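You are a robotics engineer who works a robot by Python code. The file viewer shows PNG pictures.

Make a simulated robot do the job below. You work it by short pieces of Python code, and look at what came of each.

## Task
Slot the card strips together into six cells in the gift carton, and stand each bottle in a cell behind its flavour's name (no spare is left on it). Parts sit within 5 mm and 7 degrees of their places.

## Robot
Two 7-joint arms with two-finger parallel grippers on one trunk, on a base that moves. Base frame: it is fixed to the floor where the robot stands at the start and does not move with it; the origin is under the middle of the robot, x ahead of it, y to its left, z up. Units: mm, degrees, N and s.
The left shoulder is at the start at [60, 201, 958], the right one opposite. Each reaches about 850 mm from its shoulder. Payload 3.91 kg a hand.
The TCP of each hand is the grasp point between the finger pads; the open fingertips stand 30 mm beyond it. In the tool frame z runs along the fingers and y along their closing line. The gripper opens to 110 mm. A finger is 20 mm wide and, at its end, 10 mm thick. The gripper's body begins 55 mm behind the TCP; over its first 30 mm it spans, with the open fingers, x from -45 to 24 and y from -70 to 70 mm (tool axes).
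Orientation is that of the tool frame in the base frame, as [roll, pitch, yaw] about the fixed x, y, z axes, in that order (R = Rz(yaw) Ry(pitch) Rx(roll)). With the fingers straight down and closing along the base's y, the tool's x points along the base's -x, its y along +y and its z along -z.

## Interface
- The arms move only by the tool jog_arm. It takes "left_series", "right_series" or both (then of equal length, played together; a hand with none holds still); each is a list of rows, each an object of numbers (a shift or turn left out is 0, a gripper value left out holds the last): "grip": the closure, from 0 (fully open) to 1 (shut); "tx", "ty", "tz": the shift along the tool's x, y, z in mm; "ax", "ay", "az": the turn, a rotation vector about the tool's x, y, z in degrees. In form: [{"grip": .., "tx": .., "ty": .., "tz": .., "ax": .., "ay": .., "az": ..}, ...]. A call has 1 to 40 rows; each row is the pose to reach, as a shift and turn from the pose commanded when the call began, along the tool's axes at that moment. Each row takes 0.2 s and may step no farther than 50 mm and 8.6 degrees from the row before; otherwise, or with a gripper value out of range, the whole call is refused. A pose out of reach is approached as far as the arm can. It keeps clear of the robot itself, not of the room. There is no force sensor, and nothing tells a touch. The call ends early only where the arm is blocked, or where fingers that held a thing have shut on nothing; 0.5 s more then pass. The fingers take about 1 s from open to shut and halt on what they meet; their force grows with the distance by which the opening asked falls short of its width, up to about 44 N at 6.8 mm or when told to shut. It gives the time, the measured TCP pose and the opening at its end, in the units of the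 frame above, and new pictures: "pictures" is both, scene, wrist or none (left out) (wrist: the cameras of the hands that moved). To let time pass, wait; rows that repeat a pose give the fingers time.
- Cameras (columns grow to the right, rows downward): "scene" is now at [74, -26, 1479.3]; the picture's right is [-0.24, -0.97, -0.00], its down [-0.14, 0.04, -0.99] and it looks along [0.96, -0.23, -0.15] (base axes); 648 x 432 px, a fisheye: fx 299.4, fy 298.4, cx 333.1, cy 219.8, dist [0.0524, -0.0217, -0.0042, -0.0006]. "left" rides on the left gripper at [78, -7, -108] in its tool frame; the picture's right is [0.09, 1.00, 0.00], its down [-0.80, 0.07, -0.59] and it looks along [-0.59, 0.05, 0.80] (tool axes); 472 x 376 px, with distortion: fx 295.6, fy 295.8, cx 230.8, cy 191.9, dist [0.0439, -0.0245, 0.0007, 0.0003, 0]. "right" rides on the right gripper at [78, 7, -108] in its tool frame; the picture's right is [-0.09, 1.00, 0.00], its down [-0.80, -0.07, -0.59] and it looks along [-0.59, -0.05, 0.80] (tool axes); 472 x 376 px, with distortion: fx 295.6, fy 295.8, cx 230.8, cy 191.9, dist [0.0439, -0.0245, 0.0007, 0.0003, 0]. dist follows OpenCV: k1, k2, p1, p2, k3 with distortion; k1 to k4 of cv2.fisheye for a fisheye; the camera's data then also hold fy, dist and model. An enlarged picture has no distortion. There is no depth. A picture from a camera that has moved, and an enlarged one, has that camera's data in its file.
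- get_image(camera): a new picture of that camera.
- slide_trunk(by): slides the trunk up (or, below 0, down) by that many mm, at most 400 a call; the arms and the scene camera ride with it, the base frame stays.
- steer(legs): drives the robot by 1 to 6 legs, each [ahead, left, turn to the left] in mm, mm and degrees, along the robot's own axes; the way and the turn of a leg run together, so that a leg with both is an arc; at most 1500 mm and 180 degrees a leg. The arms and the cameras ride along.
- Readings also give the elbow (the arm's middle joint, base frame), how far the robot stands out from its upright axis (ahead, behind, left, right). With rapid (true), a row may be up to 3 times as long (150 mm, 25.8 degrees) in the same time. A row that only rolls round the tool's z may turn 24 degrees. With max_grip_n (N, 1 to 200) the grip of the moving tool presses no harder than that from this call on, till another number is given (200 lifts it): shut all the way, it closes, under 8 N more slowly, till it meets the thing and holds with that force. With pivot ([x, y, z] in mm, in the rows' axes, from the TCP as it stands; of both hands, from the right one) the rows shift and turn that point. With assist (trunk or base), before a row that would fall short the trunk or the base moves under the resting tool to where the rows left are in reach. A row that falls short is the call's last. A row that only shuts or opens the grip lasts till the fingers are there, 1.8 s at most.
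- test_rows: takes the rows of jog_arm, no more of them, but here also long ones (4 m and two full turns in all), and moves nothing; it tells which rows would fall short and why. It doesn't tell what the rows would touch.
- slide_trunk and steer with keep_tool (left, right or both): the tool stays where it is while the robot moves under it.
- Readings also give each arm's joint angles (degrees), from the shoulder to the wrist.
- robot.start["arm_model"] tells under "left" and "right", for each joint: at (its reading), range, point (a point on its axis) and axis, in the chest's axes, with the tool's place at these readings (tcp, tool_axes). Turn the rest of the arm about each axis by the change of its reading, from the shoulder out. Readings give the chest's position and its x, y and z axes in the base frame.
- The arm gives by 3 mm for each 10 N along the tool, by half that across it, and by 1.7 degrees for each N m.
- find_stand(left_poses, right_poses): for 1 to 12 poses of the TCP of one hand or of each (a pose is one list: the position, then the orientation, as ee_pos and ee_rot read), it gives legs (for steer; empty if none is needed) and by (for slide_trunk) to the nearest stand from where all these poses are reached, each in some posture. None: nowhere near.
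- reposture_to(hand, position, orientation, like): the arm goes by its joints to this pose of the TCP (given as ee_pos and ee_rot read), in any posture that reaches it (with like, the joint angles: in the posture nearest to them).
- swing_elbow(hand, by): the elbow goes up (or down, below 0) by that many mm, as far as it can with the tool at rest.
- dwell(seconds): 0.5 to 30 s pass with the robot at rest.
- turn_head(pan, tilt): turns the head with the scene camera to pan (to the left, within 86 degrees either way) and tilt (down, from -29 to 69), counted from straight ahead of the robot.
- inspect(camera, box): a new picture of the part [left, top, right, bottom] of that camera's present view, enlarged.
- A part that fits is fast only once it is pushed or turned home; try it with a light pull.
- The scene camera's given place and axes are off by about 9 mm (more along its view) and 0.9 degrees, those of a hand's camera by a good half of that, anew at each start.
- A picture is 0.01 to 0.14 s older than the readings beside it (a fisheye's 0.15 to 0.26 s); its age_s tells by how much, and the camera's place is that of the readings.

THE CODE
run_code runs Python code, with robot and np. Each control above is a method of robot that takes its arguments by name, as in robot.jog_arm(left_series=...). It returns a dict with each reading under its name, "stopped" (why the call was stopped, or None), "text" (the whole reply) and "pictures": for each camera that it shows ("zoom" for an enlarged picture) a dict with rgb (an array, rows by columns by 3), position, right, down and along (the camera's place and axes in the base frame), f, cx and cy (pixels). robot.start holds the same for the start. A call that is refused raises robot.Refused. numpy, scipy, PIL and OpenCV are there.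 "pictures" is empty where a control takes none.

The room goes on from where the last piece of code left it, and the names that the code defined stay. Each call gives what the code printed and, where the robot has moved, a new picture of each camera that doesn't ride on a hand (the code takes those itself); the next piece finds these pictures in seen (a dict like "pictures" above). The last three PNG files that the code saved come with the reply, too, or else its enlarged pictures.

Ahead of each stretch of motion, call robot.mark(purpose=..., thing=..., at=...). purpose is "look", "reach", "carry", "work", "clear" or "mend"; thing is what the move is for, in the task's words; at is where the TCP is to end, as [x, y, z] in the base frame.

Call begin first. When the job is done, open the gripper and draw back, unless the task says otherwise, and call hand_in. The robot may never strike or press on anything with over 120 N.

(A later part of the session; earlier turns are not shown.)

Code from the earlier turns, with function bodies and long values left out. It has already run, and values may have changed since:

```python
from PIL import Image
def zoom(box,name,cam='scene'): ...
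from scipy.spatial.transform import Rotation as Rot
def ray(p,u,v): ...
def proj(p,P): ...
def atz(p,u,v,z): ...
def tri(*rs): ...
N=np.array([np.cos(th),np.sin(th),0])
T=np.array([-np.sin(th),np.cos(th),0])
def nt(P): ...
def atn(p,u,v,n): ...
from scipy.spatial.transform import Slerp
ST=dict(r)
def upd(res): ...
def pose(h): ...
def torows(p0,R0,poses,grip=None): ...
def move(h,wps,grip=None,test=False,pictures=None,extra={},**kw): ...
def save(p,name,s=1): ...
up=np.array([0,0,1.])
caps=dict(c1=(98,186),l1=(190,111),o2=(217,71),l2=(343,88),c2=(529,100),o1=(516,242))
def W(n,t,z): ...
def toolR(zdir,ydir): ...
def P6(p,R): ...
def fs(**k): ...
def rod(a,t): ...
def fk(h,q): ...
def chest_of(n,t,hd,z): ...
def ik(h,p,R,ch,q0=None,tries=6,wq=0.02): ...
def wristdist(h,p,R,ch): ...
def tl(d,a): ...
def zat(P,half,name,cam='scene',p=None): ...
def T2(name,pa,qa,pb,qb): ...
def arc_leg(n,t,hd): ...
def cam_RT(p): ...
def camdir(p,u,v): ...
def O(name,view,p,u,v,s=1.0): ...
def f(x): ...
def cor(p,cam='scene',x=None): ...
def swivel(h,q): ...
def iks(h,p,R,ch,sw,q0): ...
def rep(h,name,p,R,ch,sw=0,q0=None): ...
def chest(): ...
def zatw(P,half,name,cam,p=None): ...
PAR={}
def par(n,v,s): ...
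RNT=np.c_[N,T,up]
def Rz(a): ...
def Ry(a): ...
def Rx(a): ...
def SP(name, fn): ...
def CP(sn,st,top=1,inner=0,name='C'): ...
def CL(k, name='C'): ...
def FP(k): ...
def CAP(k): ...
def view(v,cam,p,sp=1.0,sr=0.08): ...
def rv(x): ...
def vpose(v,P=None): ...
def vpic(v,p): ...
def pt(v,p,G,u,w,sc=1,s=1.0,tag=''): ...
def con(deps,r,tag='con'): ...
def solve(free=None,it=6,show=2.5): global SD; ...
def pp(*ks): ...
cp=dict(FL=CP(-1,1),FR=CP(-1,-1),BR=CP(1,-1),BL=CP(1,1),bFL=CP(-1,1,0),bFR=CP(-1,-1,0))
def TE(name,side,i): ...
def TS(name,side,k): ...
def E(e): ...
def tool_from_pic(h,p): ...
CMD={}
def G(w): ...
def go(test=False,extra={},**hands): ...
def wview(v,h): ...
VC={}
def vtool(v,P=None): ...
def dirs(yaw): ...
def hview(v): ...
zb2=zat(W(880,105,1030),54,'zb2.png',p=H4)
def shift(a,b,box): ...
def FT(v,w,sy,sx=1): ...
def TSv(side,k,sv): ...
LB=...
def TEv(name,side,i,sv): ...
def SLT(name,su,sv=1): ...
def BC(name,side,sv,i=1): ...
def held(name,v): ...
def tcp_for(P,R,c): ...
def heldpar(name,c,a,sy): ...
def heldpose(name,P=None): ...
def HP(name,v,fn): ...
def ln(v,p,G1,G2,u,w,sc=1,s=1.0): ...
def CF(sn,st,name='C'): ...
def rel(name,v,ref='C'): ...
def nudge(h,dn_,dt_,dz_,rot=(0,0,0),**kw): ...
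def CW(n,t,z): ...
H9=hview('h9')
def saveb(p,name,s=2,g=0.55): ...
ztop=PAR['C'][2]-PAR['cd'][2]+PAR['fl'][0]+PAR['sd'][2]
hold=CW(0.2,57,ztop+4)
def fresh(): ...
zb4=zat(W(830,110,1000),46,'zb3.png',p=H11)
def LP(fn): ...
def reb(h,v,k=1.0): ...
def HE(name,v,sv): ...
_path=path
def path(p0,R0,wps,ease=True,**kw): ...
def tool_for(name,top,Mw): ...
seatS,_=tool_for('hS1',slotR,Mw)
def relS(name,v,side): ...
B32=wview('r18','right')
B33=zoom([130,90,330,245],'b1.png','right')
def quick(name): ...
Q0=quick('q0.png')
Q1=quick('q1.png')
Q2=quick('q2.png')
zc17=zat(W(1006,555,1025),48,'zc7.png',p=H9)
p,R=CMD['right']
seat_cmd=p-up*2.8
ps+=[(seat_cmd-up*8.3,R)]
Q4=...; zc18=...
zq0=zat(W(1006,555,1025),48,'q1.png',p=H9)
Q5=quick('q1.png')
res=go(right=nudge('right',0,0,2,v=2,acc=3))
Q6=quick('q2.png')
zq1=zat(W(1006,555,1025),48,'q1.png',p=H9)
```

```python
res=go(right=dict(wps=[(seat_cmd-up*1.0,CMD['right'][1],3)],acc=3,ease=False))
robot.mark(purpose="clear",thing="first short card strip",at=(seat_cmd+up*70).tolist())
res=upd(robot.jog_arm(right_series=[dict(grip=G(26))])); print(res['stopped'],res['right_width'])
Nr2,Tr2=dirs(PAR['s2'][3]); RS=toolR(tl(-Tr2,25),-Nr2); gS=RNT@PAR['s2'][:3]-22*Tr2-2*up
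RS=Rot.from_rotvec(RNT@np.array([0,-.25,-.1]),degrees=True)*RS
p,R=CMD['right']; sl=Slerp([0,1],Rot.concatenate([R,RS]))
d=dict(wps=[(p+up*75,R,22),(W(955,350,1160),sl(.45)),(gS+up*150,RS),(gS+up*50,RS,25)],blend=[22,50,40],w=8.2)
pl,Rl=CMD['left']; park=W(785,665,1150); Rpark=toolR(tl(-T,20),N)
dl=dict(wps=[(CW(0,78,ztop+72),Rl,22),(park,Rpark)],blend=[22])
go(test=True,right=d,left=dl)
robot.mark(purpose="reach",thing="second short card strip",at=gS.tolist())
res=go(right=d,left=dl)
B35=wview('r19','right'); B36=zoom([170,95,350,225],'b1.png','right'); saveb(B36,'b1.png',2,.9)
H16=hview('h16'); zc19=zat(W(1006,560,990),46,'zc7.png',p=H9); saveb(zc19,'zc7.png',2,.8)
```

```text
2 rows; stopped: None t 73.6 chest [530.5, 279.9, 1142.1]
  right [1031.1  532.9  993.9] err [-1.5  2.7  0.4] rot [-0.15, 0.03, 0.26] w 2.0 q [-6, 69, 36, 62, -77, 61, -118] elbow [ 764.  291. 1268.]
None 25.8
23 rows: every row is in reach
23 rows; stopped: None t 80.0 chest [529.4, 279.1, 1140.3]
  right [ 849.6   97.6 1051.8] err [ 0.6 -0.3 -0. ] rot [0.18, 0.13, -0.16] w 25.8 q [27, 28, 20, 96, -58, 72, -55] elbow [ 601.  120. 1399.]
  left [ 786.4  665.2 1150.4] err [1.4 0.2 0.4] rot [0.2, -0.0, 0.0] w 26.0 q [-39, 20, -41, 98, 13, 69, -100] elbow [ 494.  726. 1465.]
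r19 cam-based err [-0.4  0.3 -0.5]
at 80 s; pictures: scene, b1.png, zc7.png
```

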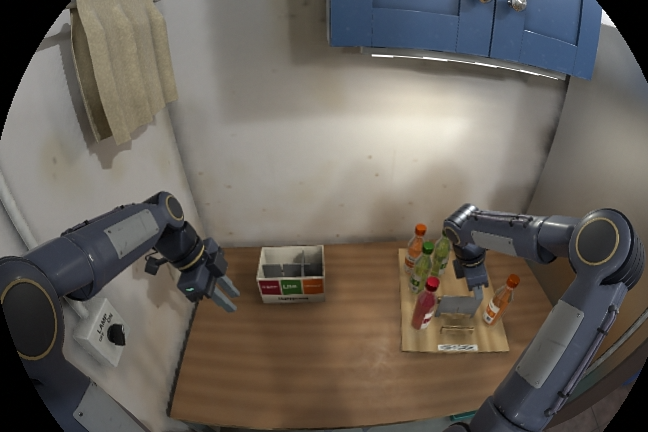

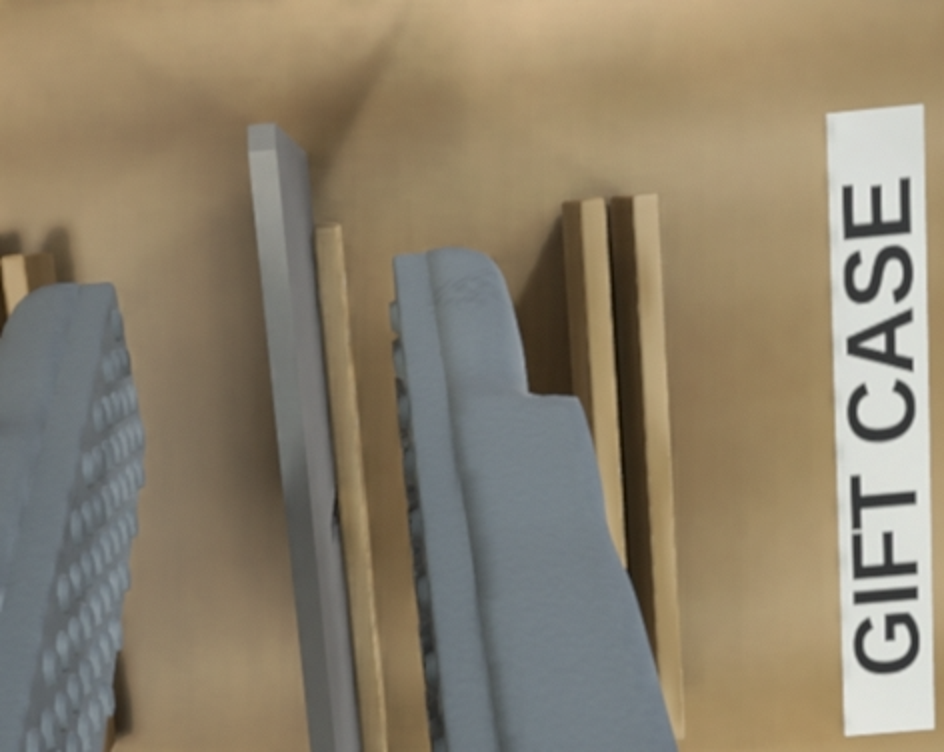

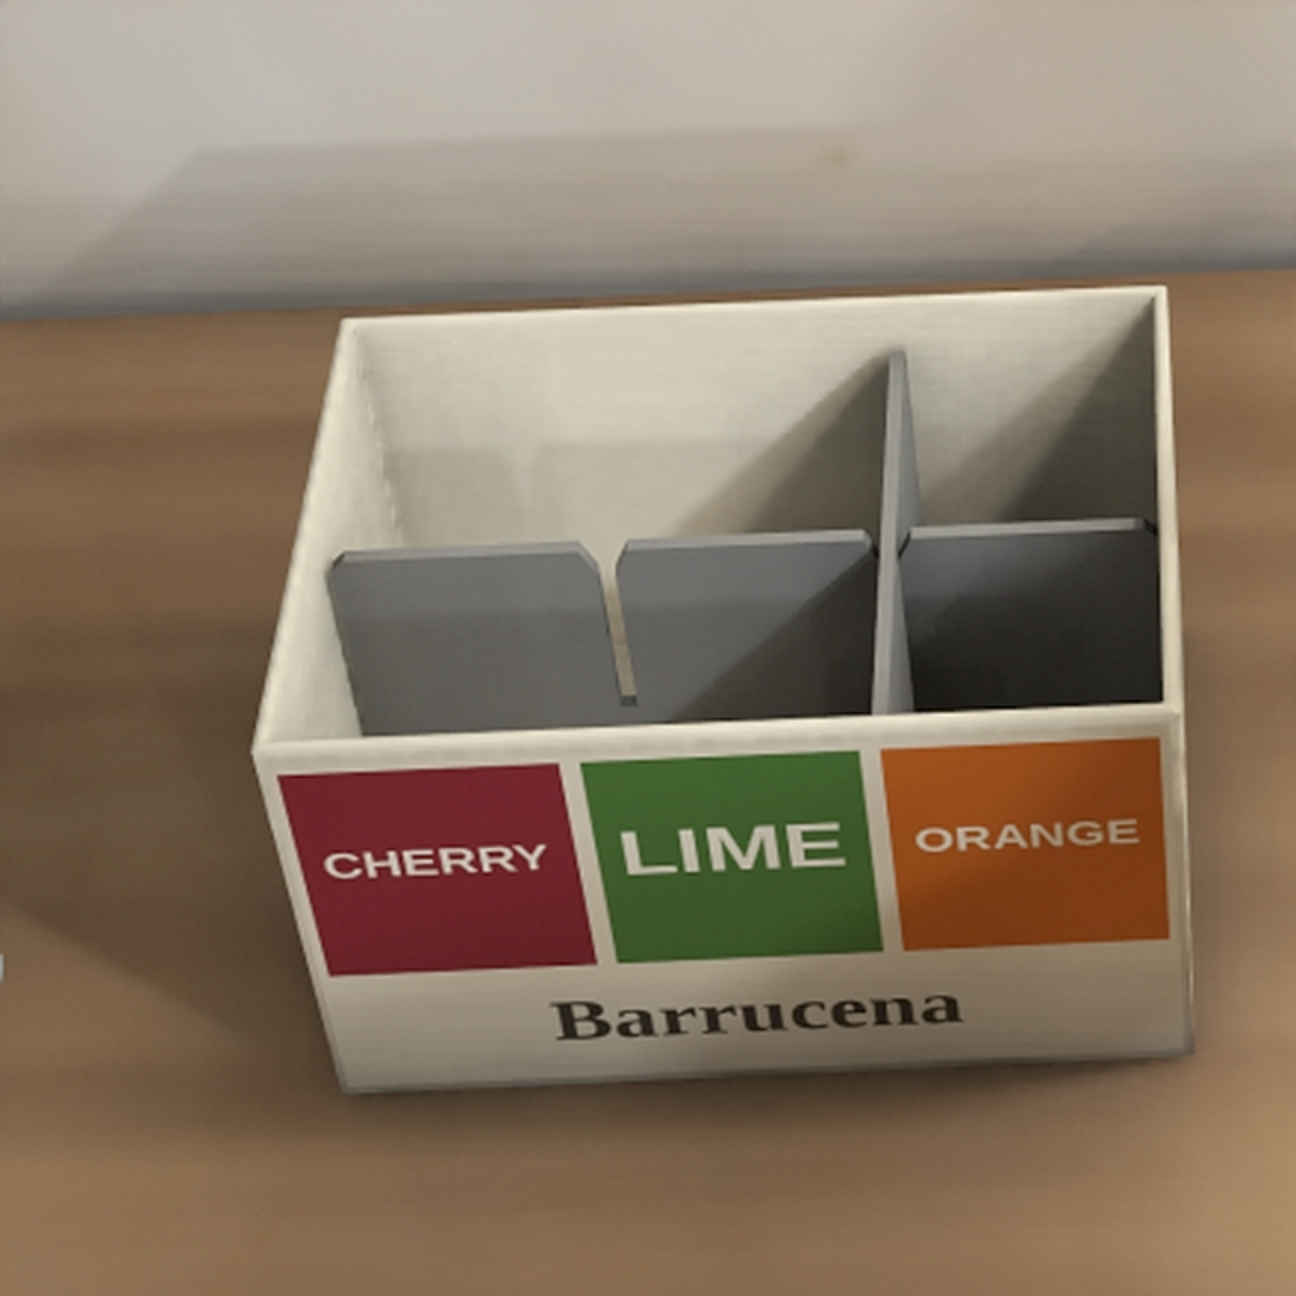

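```python
par('C2',PAR['C'],[5,5,5,2]); con(['C','C2'],lambda P:(P['C']-P['C2'])/[.5,.5,.05,.3])
def cps(name): return dict(FL=CP(-1,1,name=name),FR=CP(-1,-1,name=name),BR=CP(1,-1,name=name),BL=CP(1,1,name=name),iFR=CP(-1,-1,1,1,name),iBR=CP(1,-1,1,1,name),iBL=CP(1,1,1,1,name),iFL=CP(-1,1,1,1,name),**{k:CL(k,name) for k in LB})
c2=cps('C2')
for k,q in dict(FL=(251,750),FR=(1181,712),BR=(1167,286),BL=(341,319),iFR=(1164,701),iBR=(1154,296),la=(277,775),lb=(559,763),lc=(597,963),ld=(329,976),le=(880,749),lf=(1160,738),lg=(1170,938),lh=(904,951)).items(): pt('h16',zc19,c2[k],*q,2,2)
par('L3',PAR['L2'],[1,1,.4,.5,.3])
def LP(fn): return SP('L3',fn)
LF=dict(eL=lambda d:(d[3]/2,d[0]/2-d[4],0),eR=lambda d:(d[3]/2,-d[0]/2+d[4],0),bL=lambda d:(-d[3]/2,d[6]/2,-d[8]),m1=lambda d:(d[3]/2,d[6]/2+d[5]/2+d[7],0),m2=lambda d:(d[3]/2,d[6]/2-d[5]/2-d[7],0),m3=lambda d:(d[3]/2,-d[6]/2+d[5]/2+d[7],0),m4=lambda d:(d[3]/2,-d[6]/2-d[5]/2-d[7],0))
for k,q in dict(eL=(343,552),eR=(1143,518),bL=(629,707),m1=(580,542),m2=(628,540),m3=(863,530),m4=(911,528)).items(): pt('h16',zc19,LP(LF[k]),*q,2,2)
for G_,q in [(TEv('s2',-1,1,1),(248,152)),(TEv('s2',-1,1,-1),(274,149)),(FP('g2'),(825,114)),(FP('g3'),(923,104)),(FP('g4'),(935,728)),(FP('g1'),(845,736))]: pt('r19',B36,G_,*q,2,2)
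ln('r19',B36,TEv('s2',-1,1,1),TEv('s2',1,1,1),309,748,2,2)
solve(); pp('C','C2','L2','L3','s2'); t_,R_=vtool('r19'); print(nt(t_-CMD['right'][0]),np.round(nt(Rot.from_matrix(R_@CMD['right'][1].as_matrix().T).as_rotvec(degrees=True)),2).tolist())
Nr2,Tr2=dirs(PAR['s2'][3]); gS=RNT@PAR['s2'][:3]-22*Tr2-3*up-(t_-CMD['right'][0])-0.4*Nr2
res=go(right=dict(wps=[(gS,CMD['right'][1],20)],acc=8))
B37=wview('r20','right'); B38=zoom([170,60,410,225],'b1.png','right'); saveb(B38,'b1.png',2,.9)
res=upd(robot.jog_arm(right_series=[dict(grip=1.0)])); print(res['stopped'],res['right_width'])
B39=wview('r21','right'); B40=zoom([170,60,410,225],'b2.png','right'); saveb(B40,'b2.png',2,.9)
```

```text
cost 234.9 for 502 obs []
C [1007.35, 561.9, 1008.33, -0.12] +- [0.25, 0.26, 0.37, 0.06]
C2 [1007.43, 561.88, 1008.33, -0.15] +- [0.49, 0.48, 0.38, 0.13]
L2 [1007.2, 561.36, 998.08, -0.19, -0.02] +- [0.29, 0.27, 0.4, 0.12, 0.16]
L3 [1007.11, 561.36, 997.99, -0.11, 0.03] +- [0.62, 0.51, 0.38, 0.25, 0.28]
s2 [852.75, 119.48, 1003.83, -9.81, -0.06] +- [0.31, 0.3, 0.55, 0.13, 0.12]
[ 0.6  1.  -0.2] [0.15, 0.02, -0.19]
6 rows; stopped: None t 81.2 chest [529.4, 279.0, 1140.3]
  right [ 849.4   97.6 1001.7] err [1.4 0.8 0.7] rot [0.2, 0.22, -0.2] w 25.8 q [28, 33, 18, 98, -62, 66, -50] elbow [ 624.  112. 1381.]
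r20 cam-based err [ 2.   1.9 -0.1]
None 2.0
r21 cam-based err [3.2 1.  1. ]
at 82 s; pictures: scene, b1.png, b2.png
```

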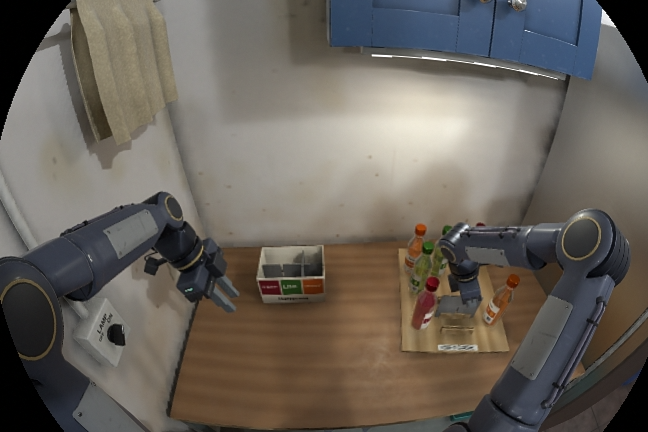

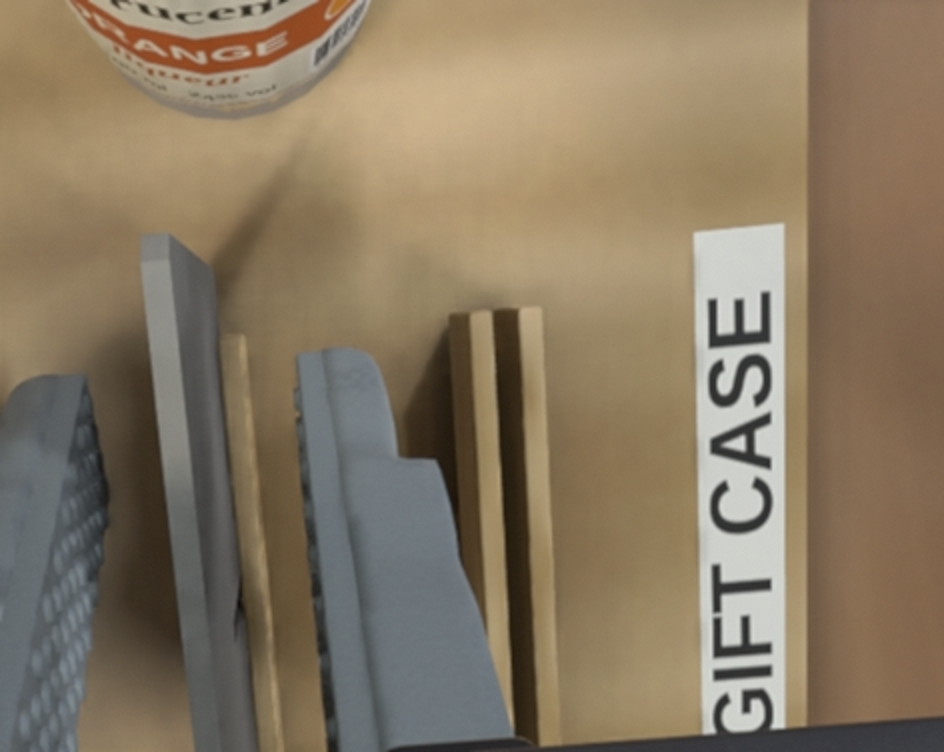

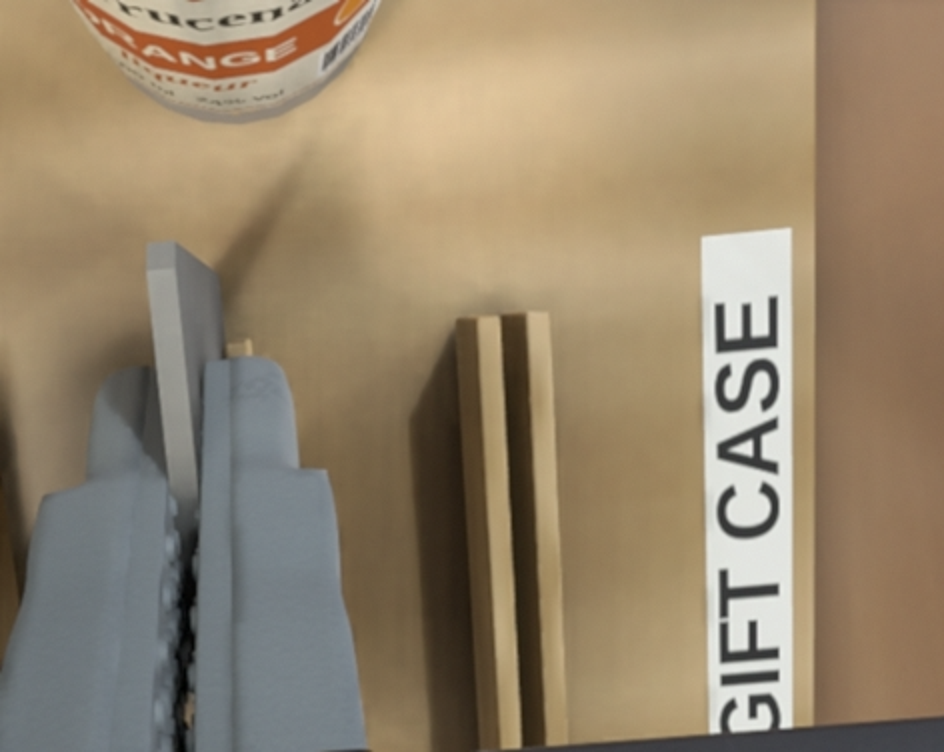

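```python
for G_,q in [(FP('g2'),(700,237)),(FP('g3'),(791,228)),(TEv('s2',-1,1,1),(147,270)),(TEv('s2',-1,1,-1),(174,268))]: pt('r21',B40,G_,*q,2,3)
solve(); cS,aS=held('s2','r21'); heldpar('hS2',cS,aS,-1)
pt('r21',B40,HE('hS2','r21',1),147,270,2,2);pt('r21',B40,HE('hS2','r21',-1),174,268,2,2);pt('r21',B40,HP('hS2','r21',lambda d:(-d[3]/2,-d[1]/2,-d[2]+d[4])),217,274,2,2)
solve(); pp('hS2')
Nc,Tc=dirs(PAR['L3'][3]); Mw=np.c_[Tc,-Nc,up]
slotL=LP(lambda d:(0,d[6]/2,0))[1](PAR)
hv,RS2=tool_for('hS2',np.r_[slotL[:2],PAR['C'][2]+PAR['sd'][2]+6],Mw); seatS,_=tool_for('hS2',slotL,Mw)
hv=hv-W(-1.5,1.8,-.4); RS2=Rot.from_rotvec(RNT@np.array([0,-.1,-.2]),degrees=True)*RS2
p0,R0=CMD['right']; sl=Slerp([0,1],Rot.concatenate([R0,RS2]))
d=dict(wps=[(p0+up*40,R0,20),(p0+up*212,R0),(W(935,340,1208),sl(.55)),(hv+up*24,RS2),(hv,RS2,12)],blend=[0,40,50,14])
go(test=True,right=d)
robot.mark(purpose="carry",thing="second short card strip",at=seatS.tolist())
res=go(right=d)
B41=wview('r22','right'); B42=zoom([130,90,330,245],'b1.png','right'); saveb(B42,'b1.png',2.5,.75); saveb(B41,'b0.png',2,.75)
H17=hview('h17'); zc20=zat(W(1006,555,1025),48,'zc7.png',p=H9); saveb(zc20,'zc7.png',2,.8)
```

```text
cost 236.1 for 506 obs []
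held [-18.9   0.4 -11.8] 24.8299499253885 -0.05245841209511933
cost 236.5 for 509 obs []
hS2 [-18.91, -0.04, -11.78, 24.76, 0.01, 0.02] +- [0.35, 0.17, 0.72, 0.18, 0.14, 0.13]
25 rows: every row is in reach
25 rows; stopped: None t 87.4 chest [530.1, 280.9, 1139.5]
  right [1030.8  591.3 1104. ] err [-0.   2.4 -2.2] rot [0.07, 0.16, -0.25] w 2.0 q [-18, 69, 39, 43, -71, 75, -127] elbow [ 743.  351. 1286.]
r22 cam-based err [ 0.8  3.9 -1.3]
at 87 s; pictures: scene, b1.png, b0.png, zc7.png
```

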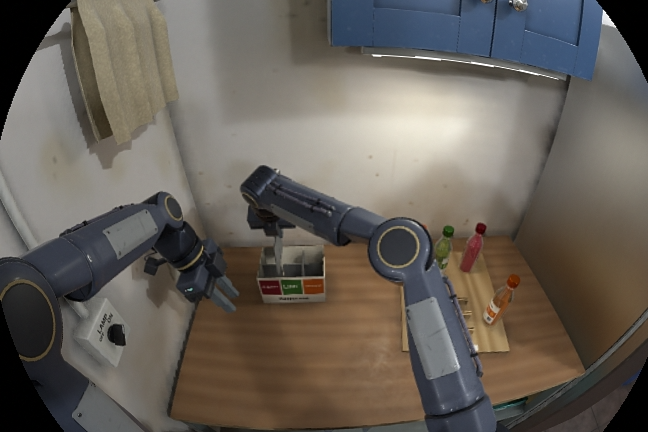

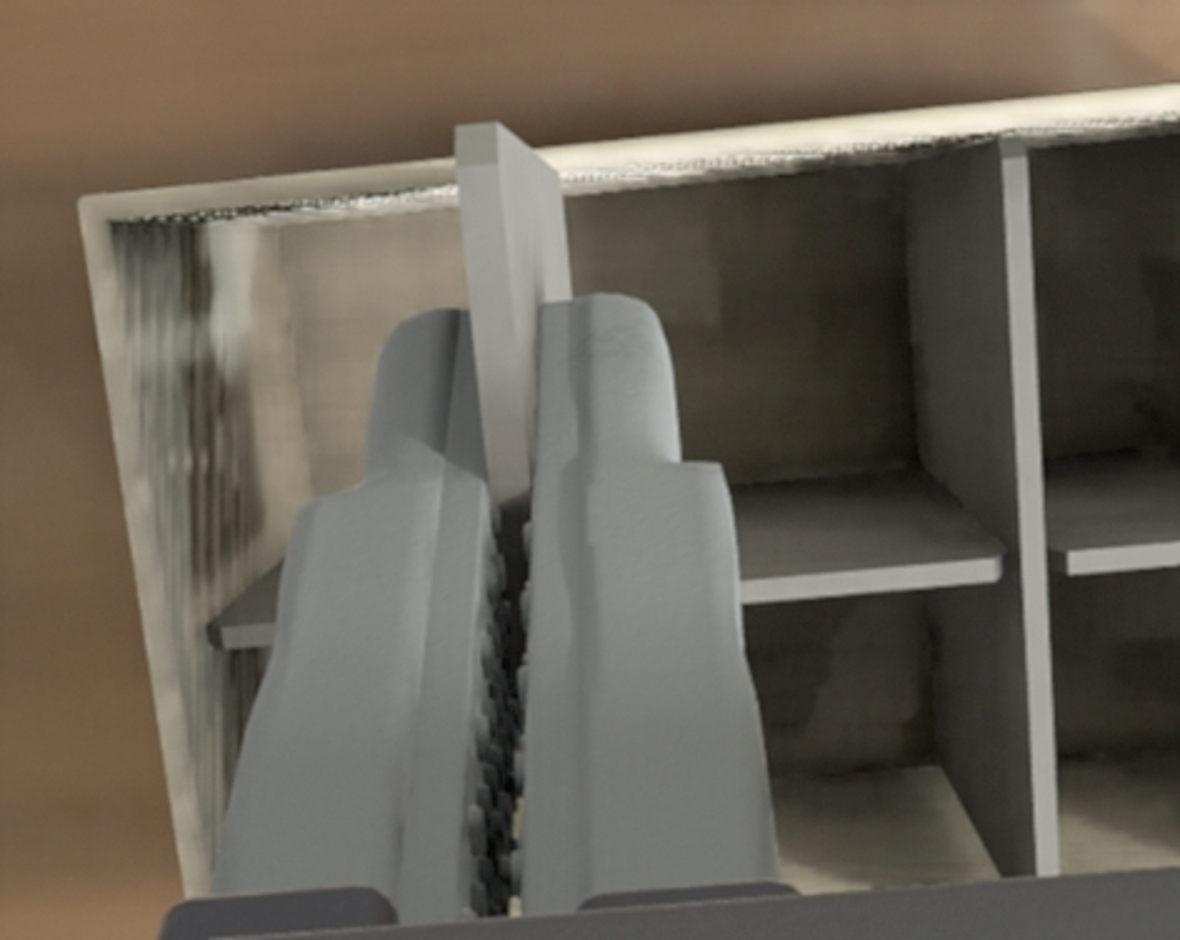

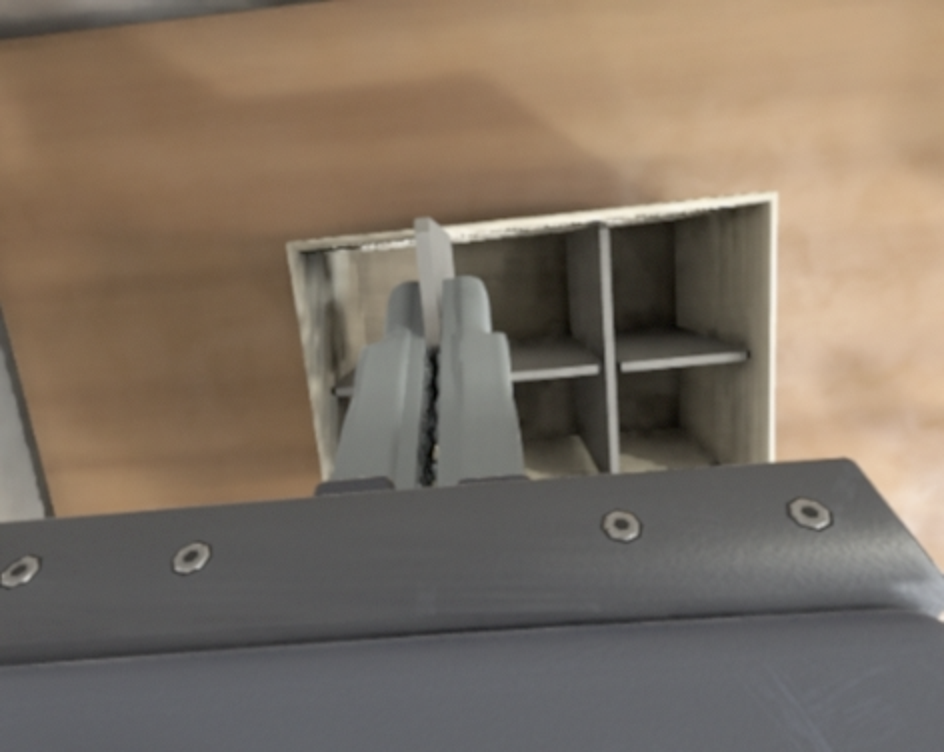

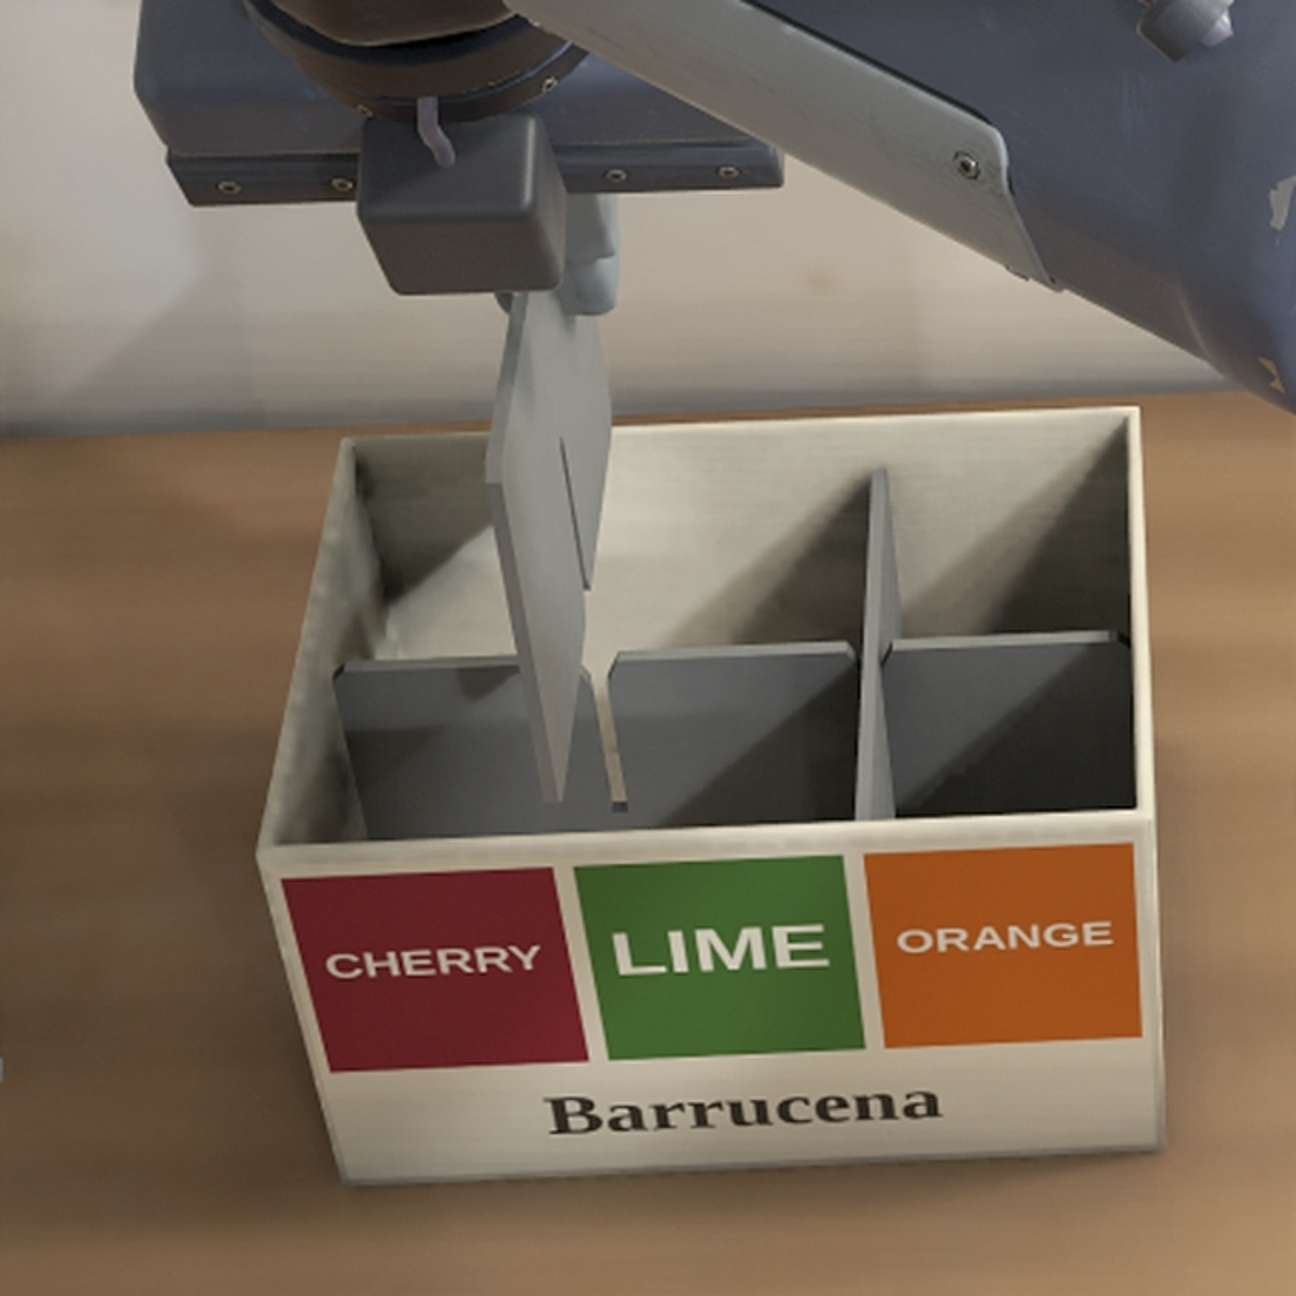

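```python
for k,q in dict(FL=(255,856),FR=(1153,819),BR=(1139,406),BL=(342,438),iFR=(1137,808),iBR=(1127,416),la=(281,879),lb=(553,867),lc=(589,1060),ld=(331,1072),le=(863,854),lf=(1133,843),lg=(1143,1036),lh=(886,1048)).items(): pt('h17',zc20,c2[k],*q,2,2)
for k,q in dict(eL=(344,662),eR=(1116,630),bL=(621,812),m2=(620,651),m3=(846,641),m4=(892,640)).items(): pt('h17',zc20,LP(LF[k]),*q,2,2)
for fn,q in [(lambda d:(d[3]/2,d[1]/2,-d[4]),(484,484)),(lambda d:(-d[3]/2,d[1]/2,-d[4]),(501,483)),(lambda d:(d[3]/2,d[1]/2,-d[2]+d[4]),(546,803)),(lambda d:(-d[3]/2,d[1]/2,-d[2]+d[4]),(562,802))]: pt('h17',zc20,HP('hS2','r22',fn),*q,2,2)
ln('h17',zc20,HP('hS2','r22',lambda d:(-d[3]/2,50,-d[2])),HP('hS2','r22',lambda d:(-d[3]/2,-50,-d[2])),610,440,2,1.5)
for G_,q in [(c2['BL'],(77,197)),(c2['iBL'],(101,217)),(LP(LF['eL']),(220,629)),(LP(LF['m3']),(995,558)),(LP(LF['m4']),(1067,552)),(LP(lambda d:(-d[3]/2,-d[6]/2-d[5]/2-d[7],0)),(1068,576)),(LP(lambda d:(-d[3]/2,d[0]/2-d[4],0)),(223,651)),(HE('hS2','r22',1),(455,167)),(HE('hS2','r22',-1),(497,163)),(HP('hS2','r22',lambda d:(-d[3]/2,-d[1]/2,-d[2]+d[4])),(559,172))]: pt('r22',B42,G_,*q,2.5,2.5)
ln('r22',B42,c2['BR'],c2['BL'],1178,83,2.5,2);ln('r22',B42,c2['BL'],c2['FL'],182,895,2.5,2);pt('r22',B41,c2['BR'],779,191,2,1.5);pt('r22',B41,LP(LF['eR']),743,351,2,1.5)
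solve(); pp('hS2','L3','C2')
def relS(name,v,side):
    t_,R_=vtool(v); c,M=heldpose(name); Rl=RNT@Rz(PAR['L3'][3]); o=LP(lambda d:(0,side*d[6]/2,0))[1](PAR)
    top=Rl.T@(t_+R_@c-o); Mm=Rl.T@R_@M@Rz(-90); bot=top-Mm[:,2]*PAR['sd'][2]; r_=Rot.from_matrix(Mm).as_rotvec(degrees=True)
    print('top',np.round(top,2).tolist(),'bottom',np.round(bot,2).tolist(),'rot',np.round(r_,2).tolist(),'tool-cmd',nt(t_-VC[v][0])); return top,bot,r_
top,bot,r_=relS('hS2','r22',1)
if abs(bot[:2]).max()<2.5:
    p,R=CMD['right']; e=(top+bot)/2; R2=Rot.from_rotvec(RNT@(-r_*.5),degrees=True)*R; seat_cmd=p+W(-e[0],-e[1],-top[2])
    robot.mark(purpose="work",thing="second short card strip",at=seatS.tolist())
    res=go(right=dict(wps=[(p+W(-e[0],-e[1],-3),R2,2.5),(p+W(-e[0],-e[1],-26),R2,6),(p+W(-e[0],-e[1],-75),R2,10)],acc=3,blend=1.5))
    B43=wview('r23','right'); B44=zoom([130,90,330,245],'b1.png','right'); saveb(B44,'b1.png',2.5,.75)
    zc21=zat(W(1006,555,1025),48,'zc7.png',p=H9); saveb(zc21,'zc7.png',2,.8)
```

```text
cost 249.0 for 548 obs []
hS2 [-18.98, 0.01, -11.78, 24.72, 0.06, 0.05] +- [0.24, 0.14, 0.53, 0.14, 0.11, 0.1]
L3 [1007.47, 561.45, 997.95, -0.04, 0.03] +- [0.44, 0.42, 0.31, 0.14, 0.27]
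C2 [1007.65, 562.0, 1008.36, -0.14] +- [0.42, 0.41, 0.31, 0.09]
top [0.83, 0.82, 109.46] bottom [0.67, 0.9, 15.14] rot [0.05, 0.1, -0.31] tool-cmd [-0.3  2.6 -1.6]
13 rows; stopped: None t 91.0 chest [530.1, 280.9, 1140.0]
  right [1029.7  590.4 1028. ] err [-0.3  2.3 -3.2] rot [0.1, 0.21, 0.2] w 2.0 q [-14, 73, 38, 50, -75, 68, -121] elbow [ 755.  340. 1262.]
r23 cam-based err [-0.7  1.8 -0.9]
at 91 s; pictures: scene, b1.png, zc7.png
```

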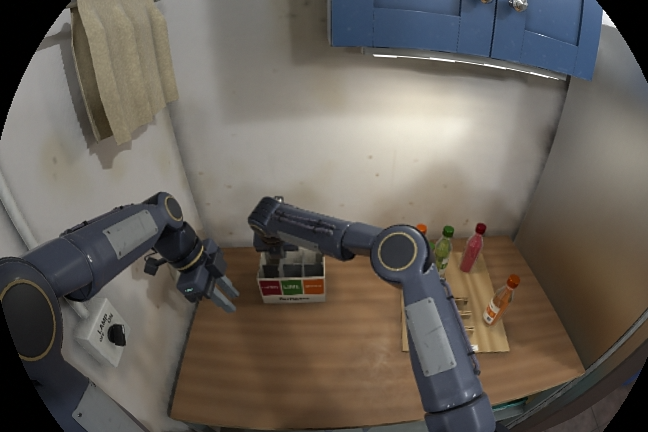

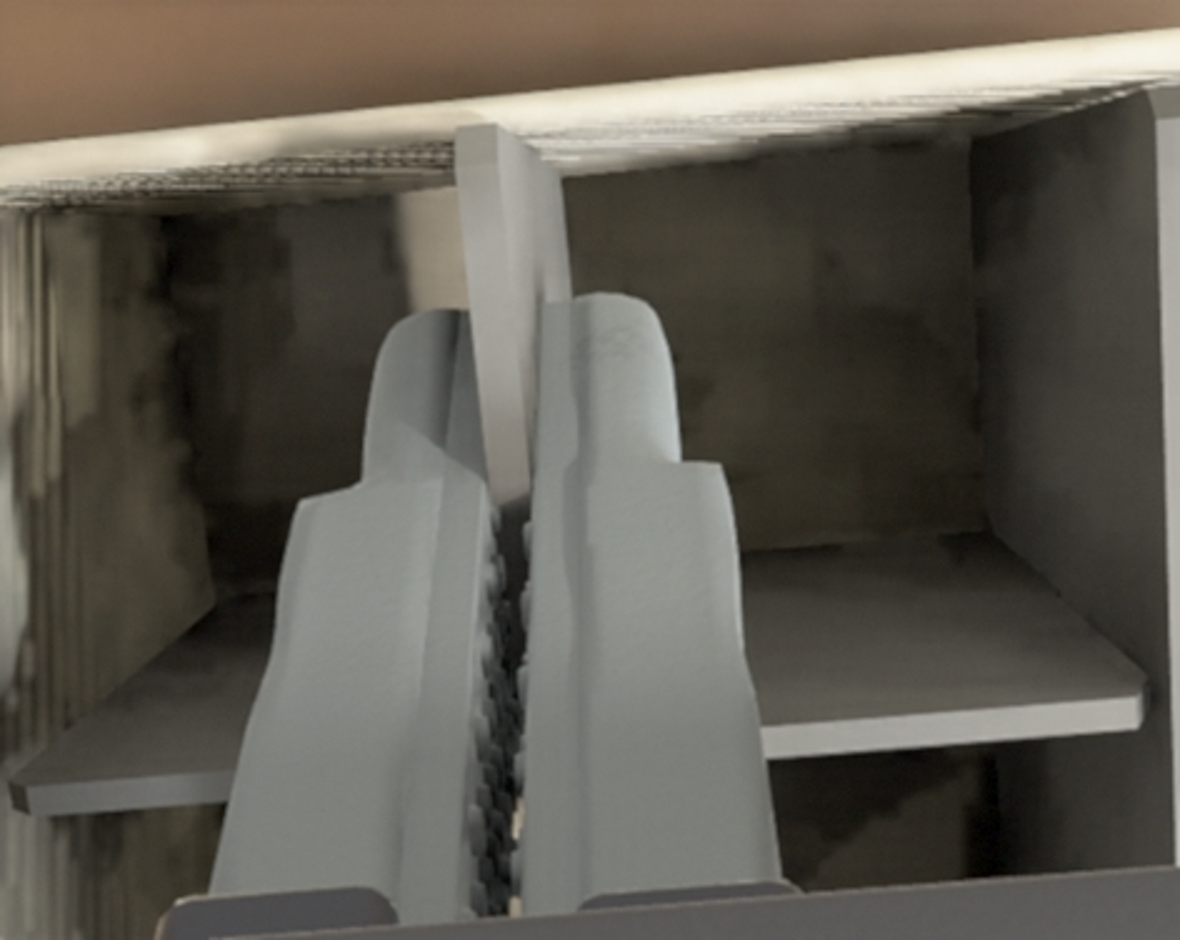

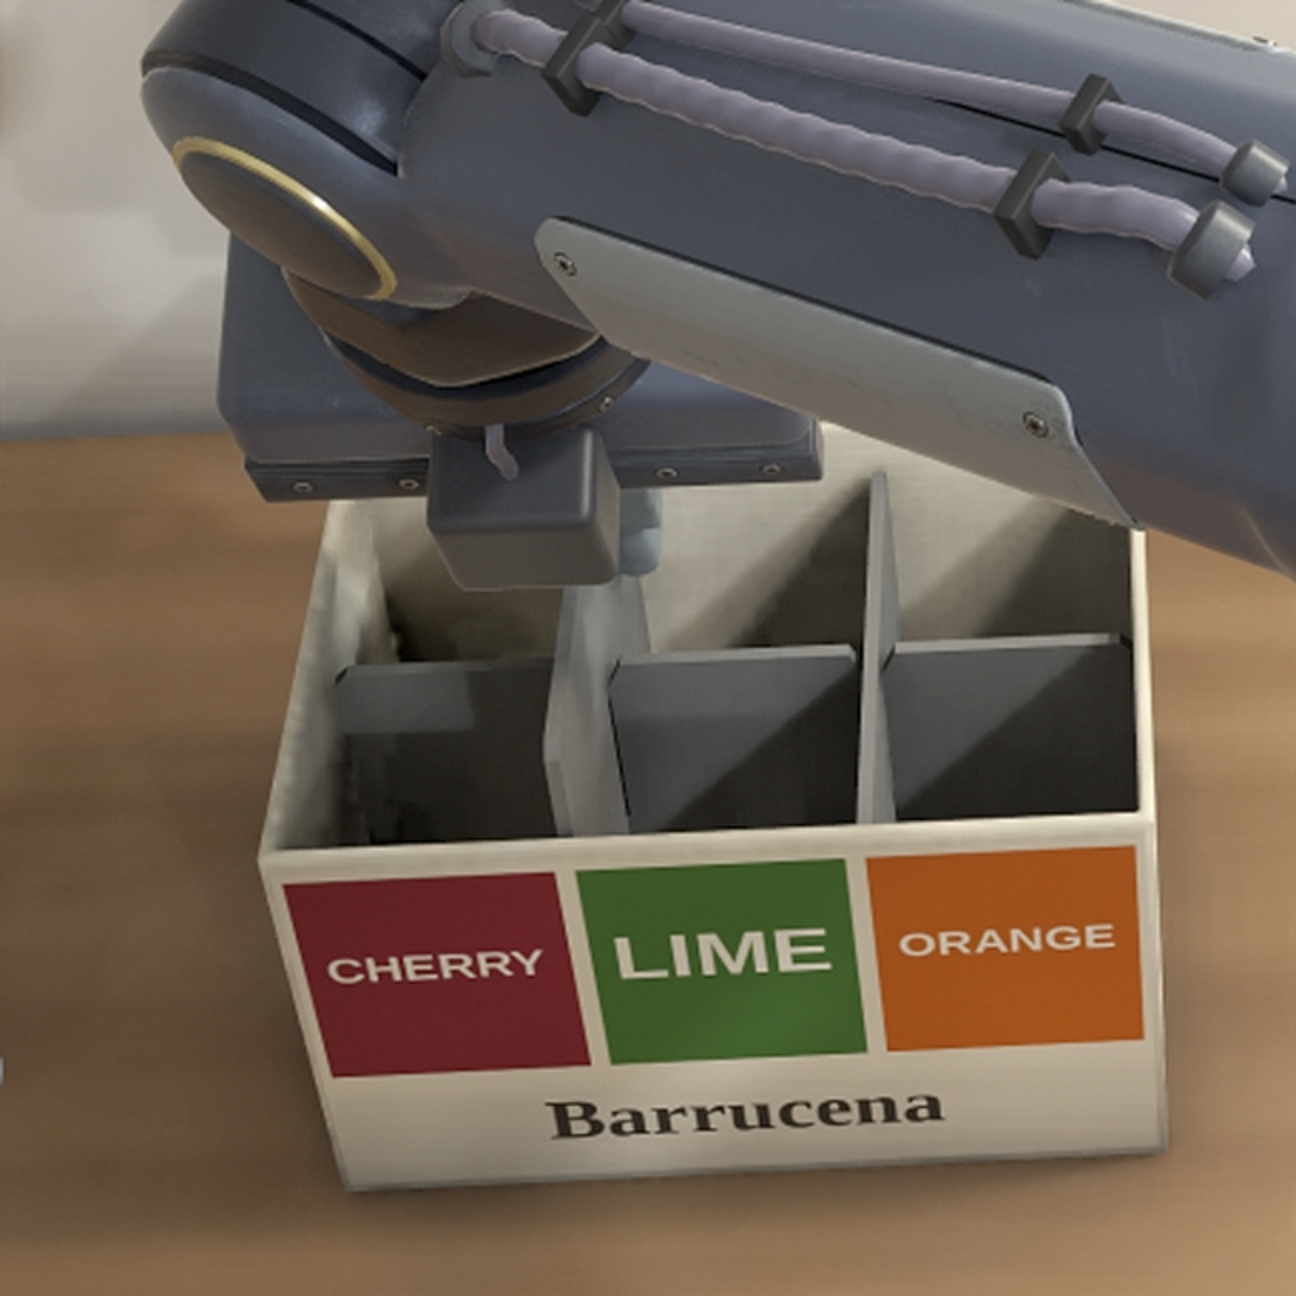

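```python
p,R=CMD['right']
ps=_path(p,R,[(seat_cmd-up*6,R,8)],acc=3)+[(seat_cmd-up*6.3,R),(seat_cmd-up*3,R),(seat_cmd-up*.5,R)]
res=upd(robot.jog_arm(right_series=torows(p,R,ps))); print(res['stopped'],nt(pose('right')[0]),nt(seatS)); CMD['right']=ps[-1]
assert not res['stopped'] and abs(pose('right')[0][2]-seatS[2])<2.5
robot.mark(purpose="clear",thing="second short card strip",at=(seat_cmd+up*70).tolist())
res=upd(robot.jog_arm(right_series=[dict(grip=G(26))])); print(res['stopped'],res['right_width'],swivel('right',ST['right_joint angles']))
pp('capz',*caps)
def rad(v,p,k,u,w,sc=1):
    o,d=ray(vpic(v,p),(u+.5)/sc-.5,(w+.5)/sc-.5); c=CAP(k)[1](PAR); X,e=tri((o,d),(c,up)); return round(2*np.linalg.norm((X-c)[:2]),1),round(X[2]-PAR['capz'][0],1)
print('cap',[rad('h11',zb4,'c1',*q,1.5) for q in[(203,192),(190,242),(92,178),(79,222)]])
print('neck',[rad('h11',zb4,'c1',*q,1.5) for q in[(168,280),(82,258)]],'body',[rad('h11',zb4,'c1',*q,1.5) for q in[(192,360),(160,470),(115,580),(6,335)]])
print('o1',[rad('h4',zb2,'o1',*q) for q in[(596,368),(560,428),(513,500),(478,340),(440,413),(630,280),(556,255)]])
ch=chest()
def Rb(phi,a=35): n_,t_=dirs(phi); return toolR(tl(n_,a),-t_)
def capc(k): return CAP(k)[1](PAR)-up*10
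q0=ST['right_joint angles']
for k,phi in [('c1',-50),('c1',-30),('l1',-30),('o2',-30),('c2',-50),('l2',-40),('o1',-55)]:
    for dz in (0,115):
        R_=Rb(phi); rep('right',f'{k} {phi} {dz}',capc(k)+up*dz-R_.apply([0,0,12]),R_,ch,-38,q0)
for n_,t_ in[(29.5,59),(-29.5,-59)]:
    for z in(1195,1074):
        R_=Rb(0); rep('right',f'cell {n_} {t_} {z}',CW(n_,t_,z)-R_.apply([0,0,12]),R_,ch,-52,q0)
```

```text
None [1028.8  591.1  995.1] [1029.3  590.7  995.2]
None 26.2 -52.085545371464576
capz [1089.98] +- [0.59]
c1 [843.28, 226.63] +- [0.55, 0.41]
l1 [961.27, 203.52] +- [0.68, 0.42]
o2 [1033.49, 202.97] +- [0.83, 0.45]
l2 [1021.63, 125.48] +- [0.83, 0.5]
c2 [1026.95, 19.26] +- [0.93, 0.63]
o1 [824.97, 14.46] +- [0.62, 0.57]
cap [(np.float64(14.3), np.float64(4.8)), (np.float64(15.2), np.float64(-16.0)), (np.float64(13.9), np.float64(-4.8)), (np.float64(14.0), np.float64(-24.0))]
neck [(np.float64(13.0), np.float64(-34.3)), (np.float64(10.5), np.float64(-38.3))] body [(np.float64(25.8), np.float64(-62.3)), (np.float64(27.6), np.float64(-115.7)), (np.float64(26.2), np.float64(-177.8)), (np.float64(24.9), np.float64(-82.2))]
o1 [(np.float64(22.6), np.float64(-55.0)), (np.float64(24.3), np.float64(-103.1)), (np.float64(25.3), np.float64(-168.5)), (np.float64(24.0), np.float64(-78.2)), (np.float64(22.2), np.float64(-140.5)), (np.float64(14.6), np.float64(3.4)), (np.float64(14.3), np.float64(-4.0))]
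c1 -50 0 err 0.0 [ 28.  23.  46. 117. -79.  70. -67.] sw -38 elbow [ 579.  123. 1412.] wrist [ 763.  322. 1258.]
c1 -50 115 err 0.0 [ 36.  14.  61. 106. -66.  81. -84.] sw -38 elbow [ 528.  127. 1433.] wrist [ 763.  322. 1373.]
c1 -30 0 err 0.0 [ 44.  18.  57. 123. -83.  56. -84.] sw -38 elbow [ 541.  105. 1417.] wrist [ 735.  289. 1258.]
c1 -30 115 err 0.0 [  69.   10.   90.  111.  -64.   67. -104.] sw -38 elbow [ 485.  113. 1434.] wrist [ 735.  289. 1373.]
l1 -30 0 err 0.0 [ 27.  29.  35.  99. -80.  53. -98.] sw -38 elbow [ 613.  120. 1392.] wrist [ 853.  266. 1258.]
l1 -30 115 err 0.0 [  23.   21.   38.   88.  -64.   63. -115.] sw -38 elbow [ 575.  134. 1420.] wrist [ 853.  266. 1373.]
o2 -30 0 err 0.0 [  19.   38.   28.   82.  -75.   54. -107.] sw -38 elbow [ 661.  140. 1366.] wrist [ 926.  265. 1258.]
o2 -30 115 err 0.0 [  13.   32.   27.   71.  -63.   65. -122.] sw -38 elbow [ 634.  156. 1397.] wrist [ 926.  265. 1373.]
c2 -50 0 err 0.0 [  33.   40.   28.   69.  -72.   57. -111.] sw -38 elbow [ 648.   93. 1344.] wrist [ 947.  115. 1258.]
c2 -50 115 err 0.0 [  27.   34.   26.   57.  -62.   68. -125.] sw -38 elbow [ 635.  116. 1373.] wrist [ 947.  115. 1373.]
l2 -40 0 err 0.0 [  26.   37.   29.   81.  -75.   55. -105.] sw -38 elbow [ 647.  116. 1364.] wrist [ 926.  206. 1258.]
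l2 -40 115 err 0.0 [  20.   30.   28.   69.  -64.   66. -120.] sw -38 elbow [ 623.  136. 1394.] wrist [ 926.  205. 1373.]
o1 -55 0 err 0.0 [ 81.  18.  67. 112. -82.  52. -92.] sw -38 elbow [ 484.   71. 1407.] wrist [ 754.  116. 1258.]
o1 -55 115 err 0.0 [ -74.  -11.  -82.  101.  -64.   63. -111.] sw -38 elbow [ 447.  104. 1431.] wrist [ 754.  116. 1373.]
cell 29.5 59 1195 err 0.0 [ -26.   66.   38.   34.  -75.   78. -129.] sw -52 elbow [ 718.  383. 1315.] wrist [ 912.  621. 1373.]
cell 29.5 59 1074 err 0.0 [ -19.   70.   38.   51.  -83.   67. -115.] sw -52 elbow [ 744.  359. 1282.] wrist [ 912.  621. 1252.]
cell -29.5 -59 1195 err 0.0 [  -5.   45.   47.   74.  -76.   73. -116.] sw -52 elbow [ 692.  235. 1372.] wrist [ 853.  503. 1373.]
cell -29.5 -59 1074 err 0.0 [   0.   53.   44.   86.  -88.   63. -102.] sw -52 elbow [ 724.  230. 1332.] wrist [ 853.  503. 1252.]
at 94 s; pictures: scene
```

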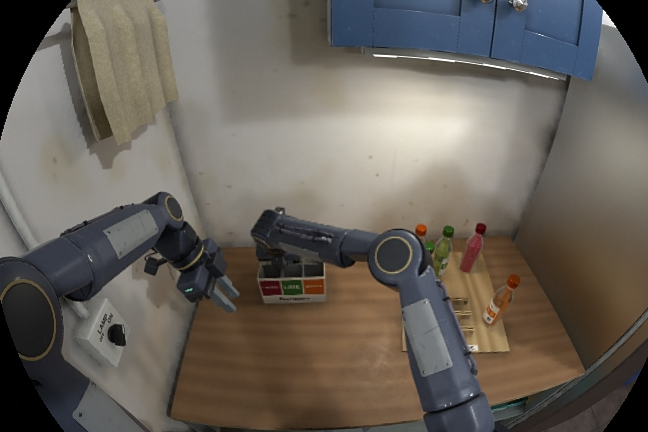

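```python
OFFT=W(1.0,1.0,0.2); OFFC=W(-.5,2.3,-1.3)   # where the tool lands, less where it is sent
def gpose(k,phi): R_=Rb(phi); return capc(k)-R_.apply([0,0,12]),R_
g,Rg=gpose('c1',-55); g=g-OFFT
p,R=CMD['right']
d=dict(wps=[(p+up*120,R,26),(g+up*72,Rg),(g,Rg,18)],blend=[60,32],grip=G(52),grip_at=4)
go(test=True,right=d)
robot.mark(purpose="reach",thing="first cherry bottle",at=g.tolist())
res=go(right=d)
B45=wview('r24','right'); saveb(B45,'b0.png',2,.9)
H18=hview('h18'); zc22=zat(W(1006,560,990),46,'zc7.png',p=H9); saveb(zc22,'zc7.png',2,.8)
zb5=zat(capc('c1')-up*50,55,'zb3.png',p=H18)
```

```text
22 rows: every row is in reach
22 rows; stopped: None t 99.3 chest [529.1, 279.1, 1140.8]
  right [ 837.5  232.4 1088.2] err [-0.8  1.2 -1.4] rot [0.21, 0.05, -0.04] w 52.1 q [14, 21, 30, 116, -74, 68, -64] elbow [ 578.  153. 1425.]
r24 cam-based err [ 0.1  1.1 -0.6]
at 99 s; pictures: scene, b0.png, zc7.png, zb3.png
```

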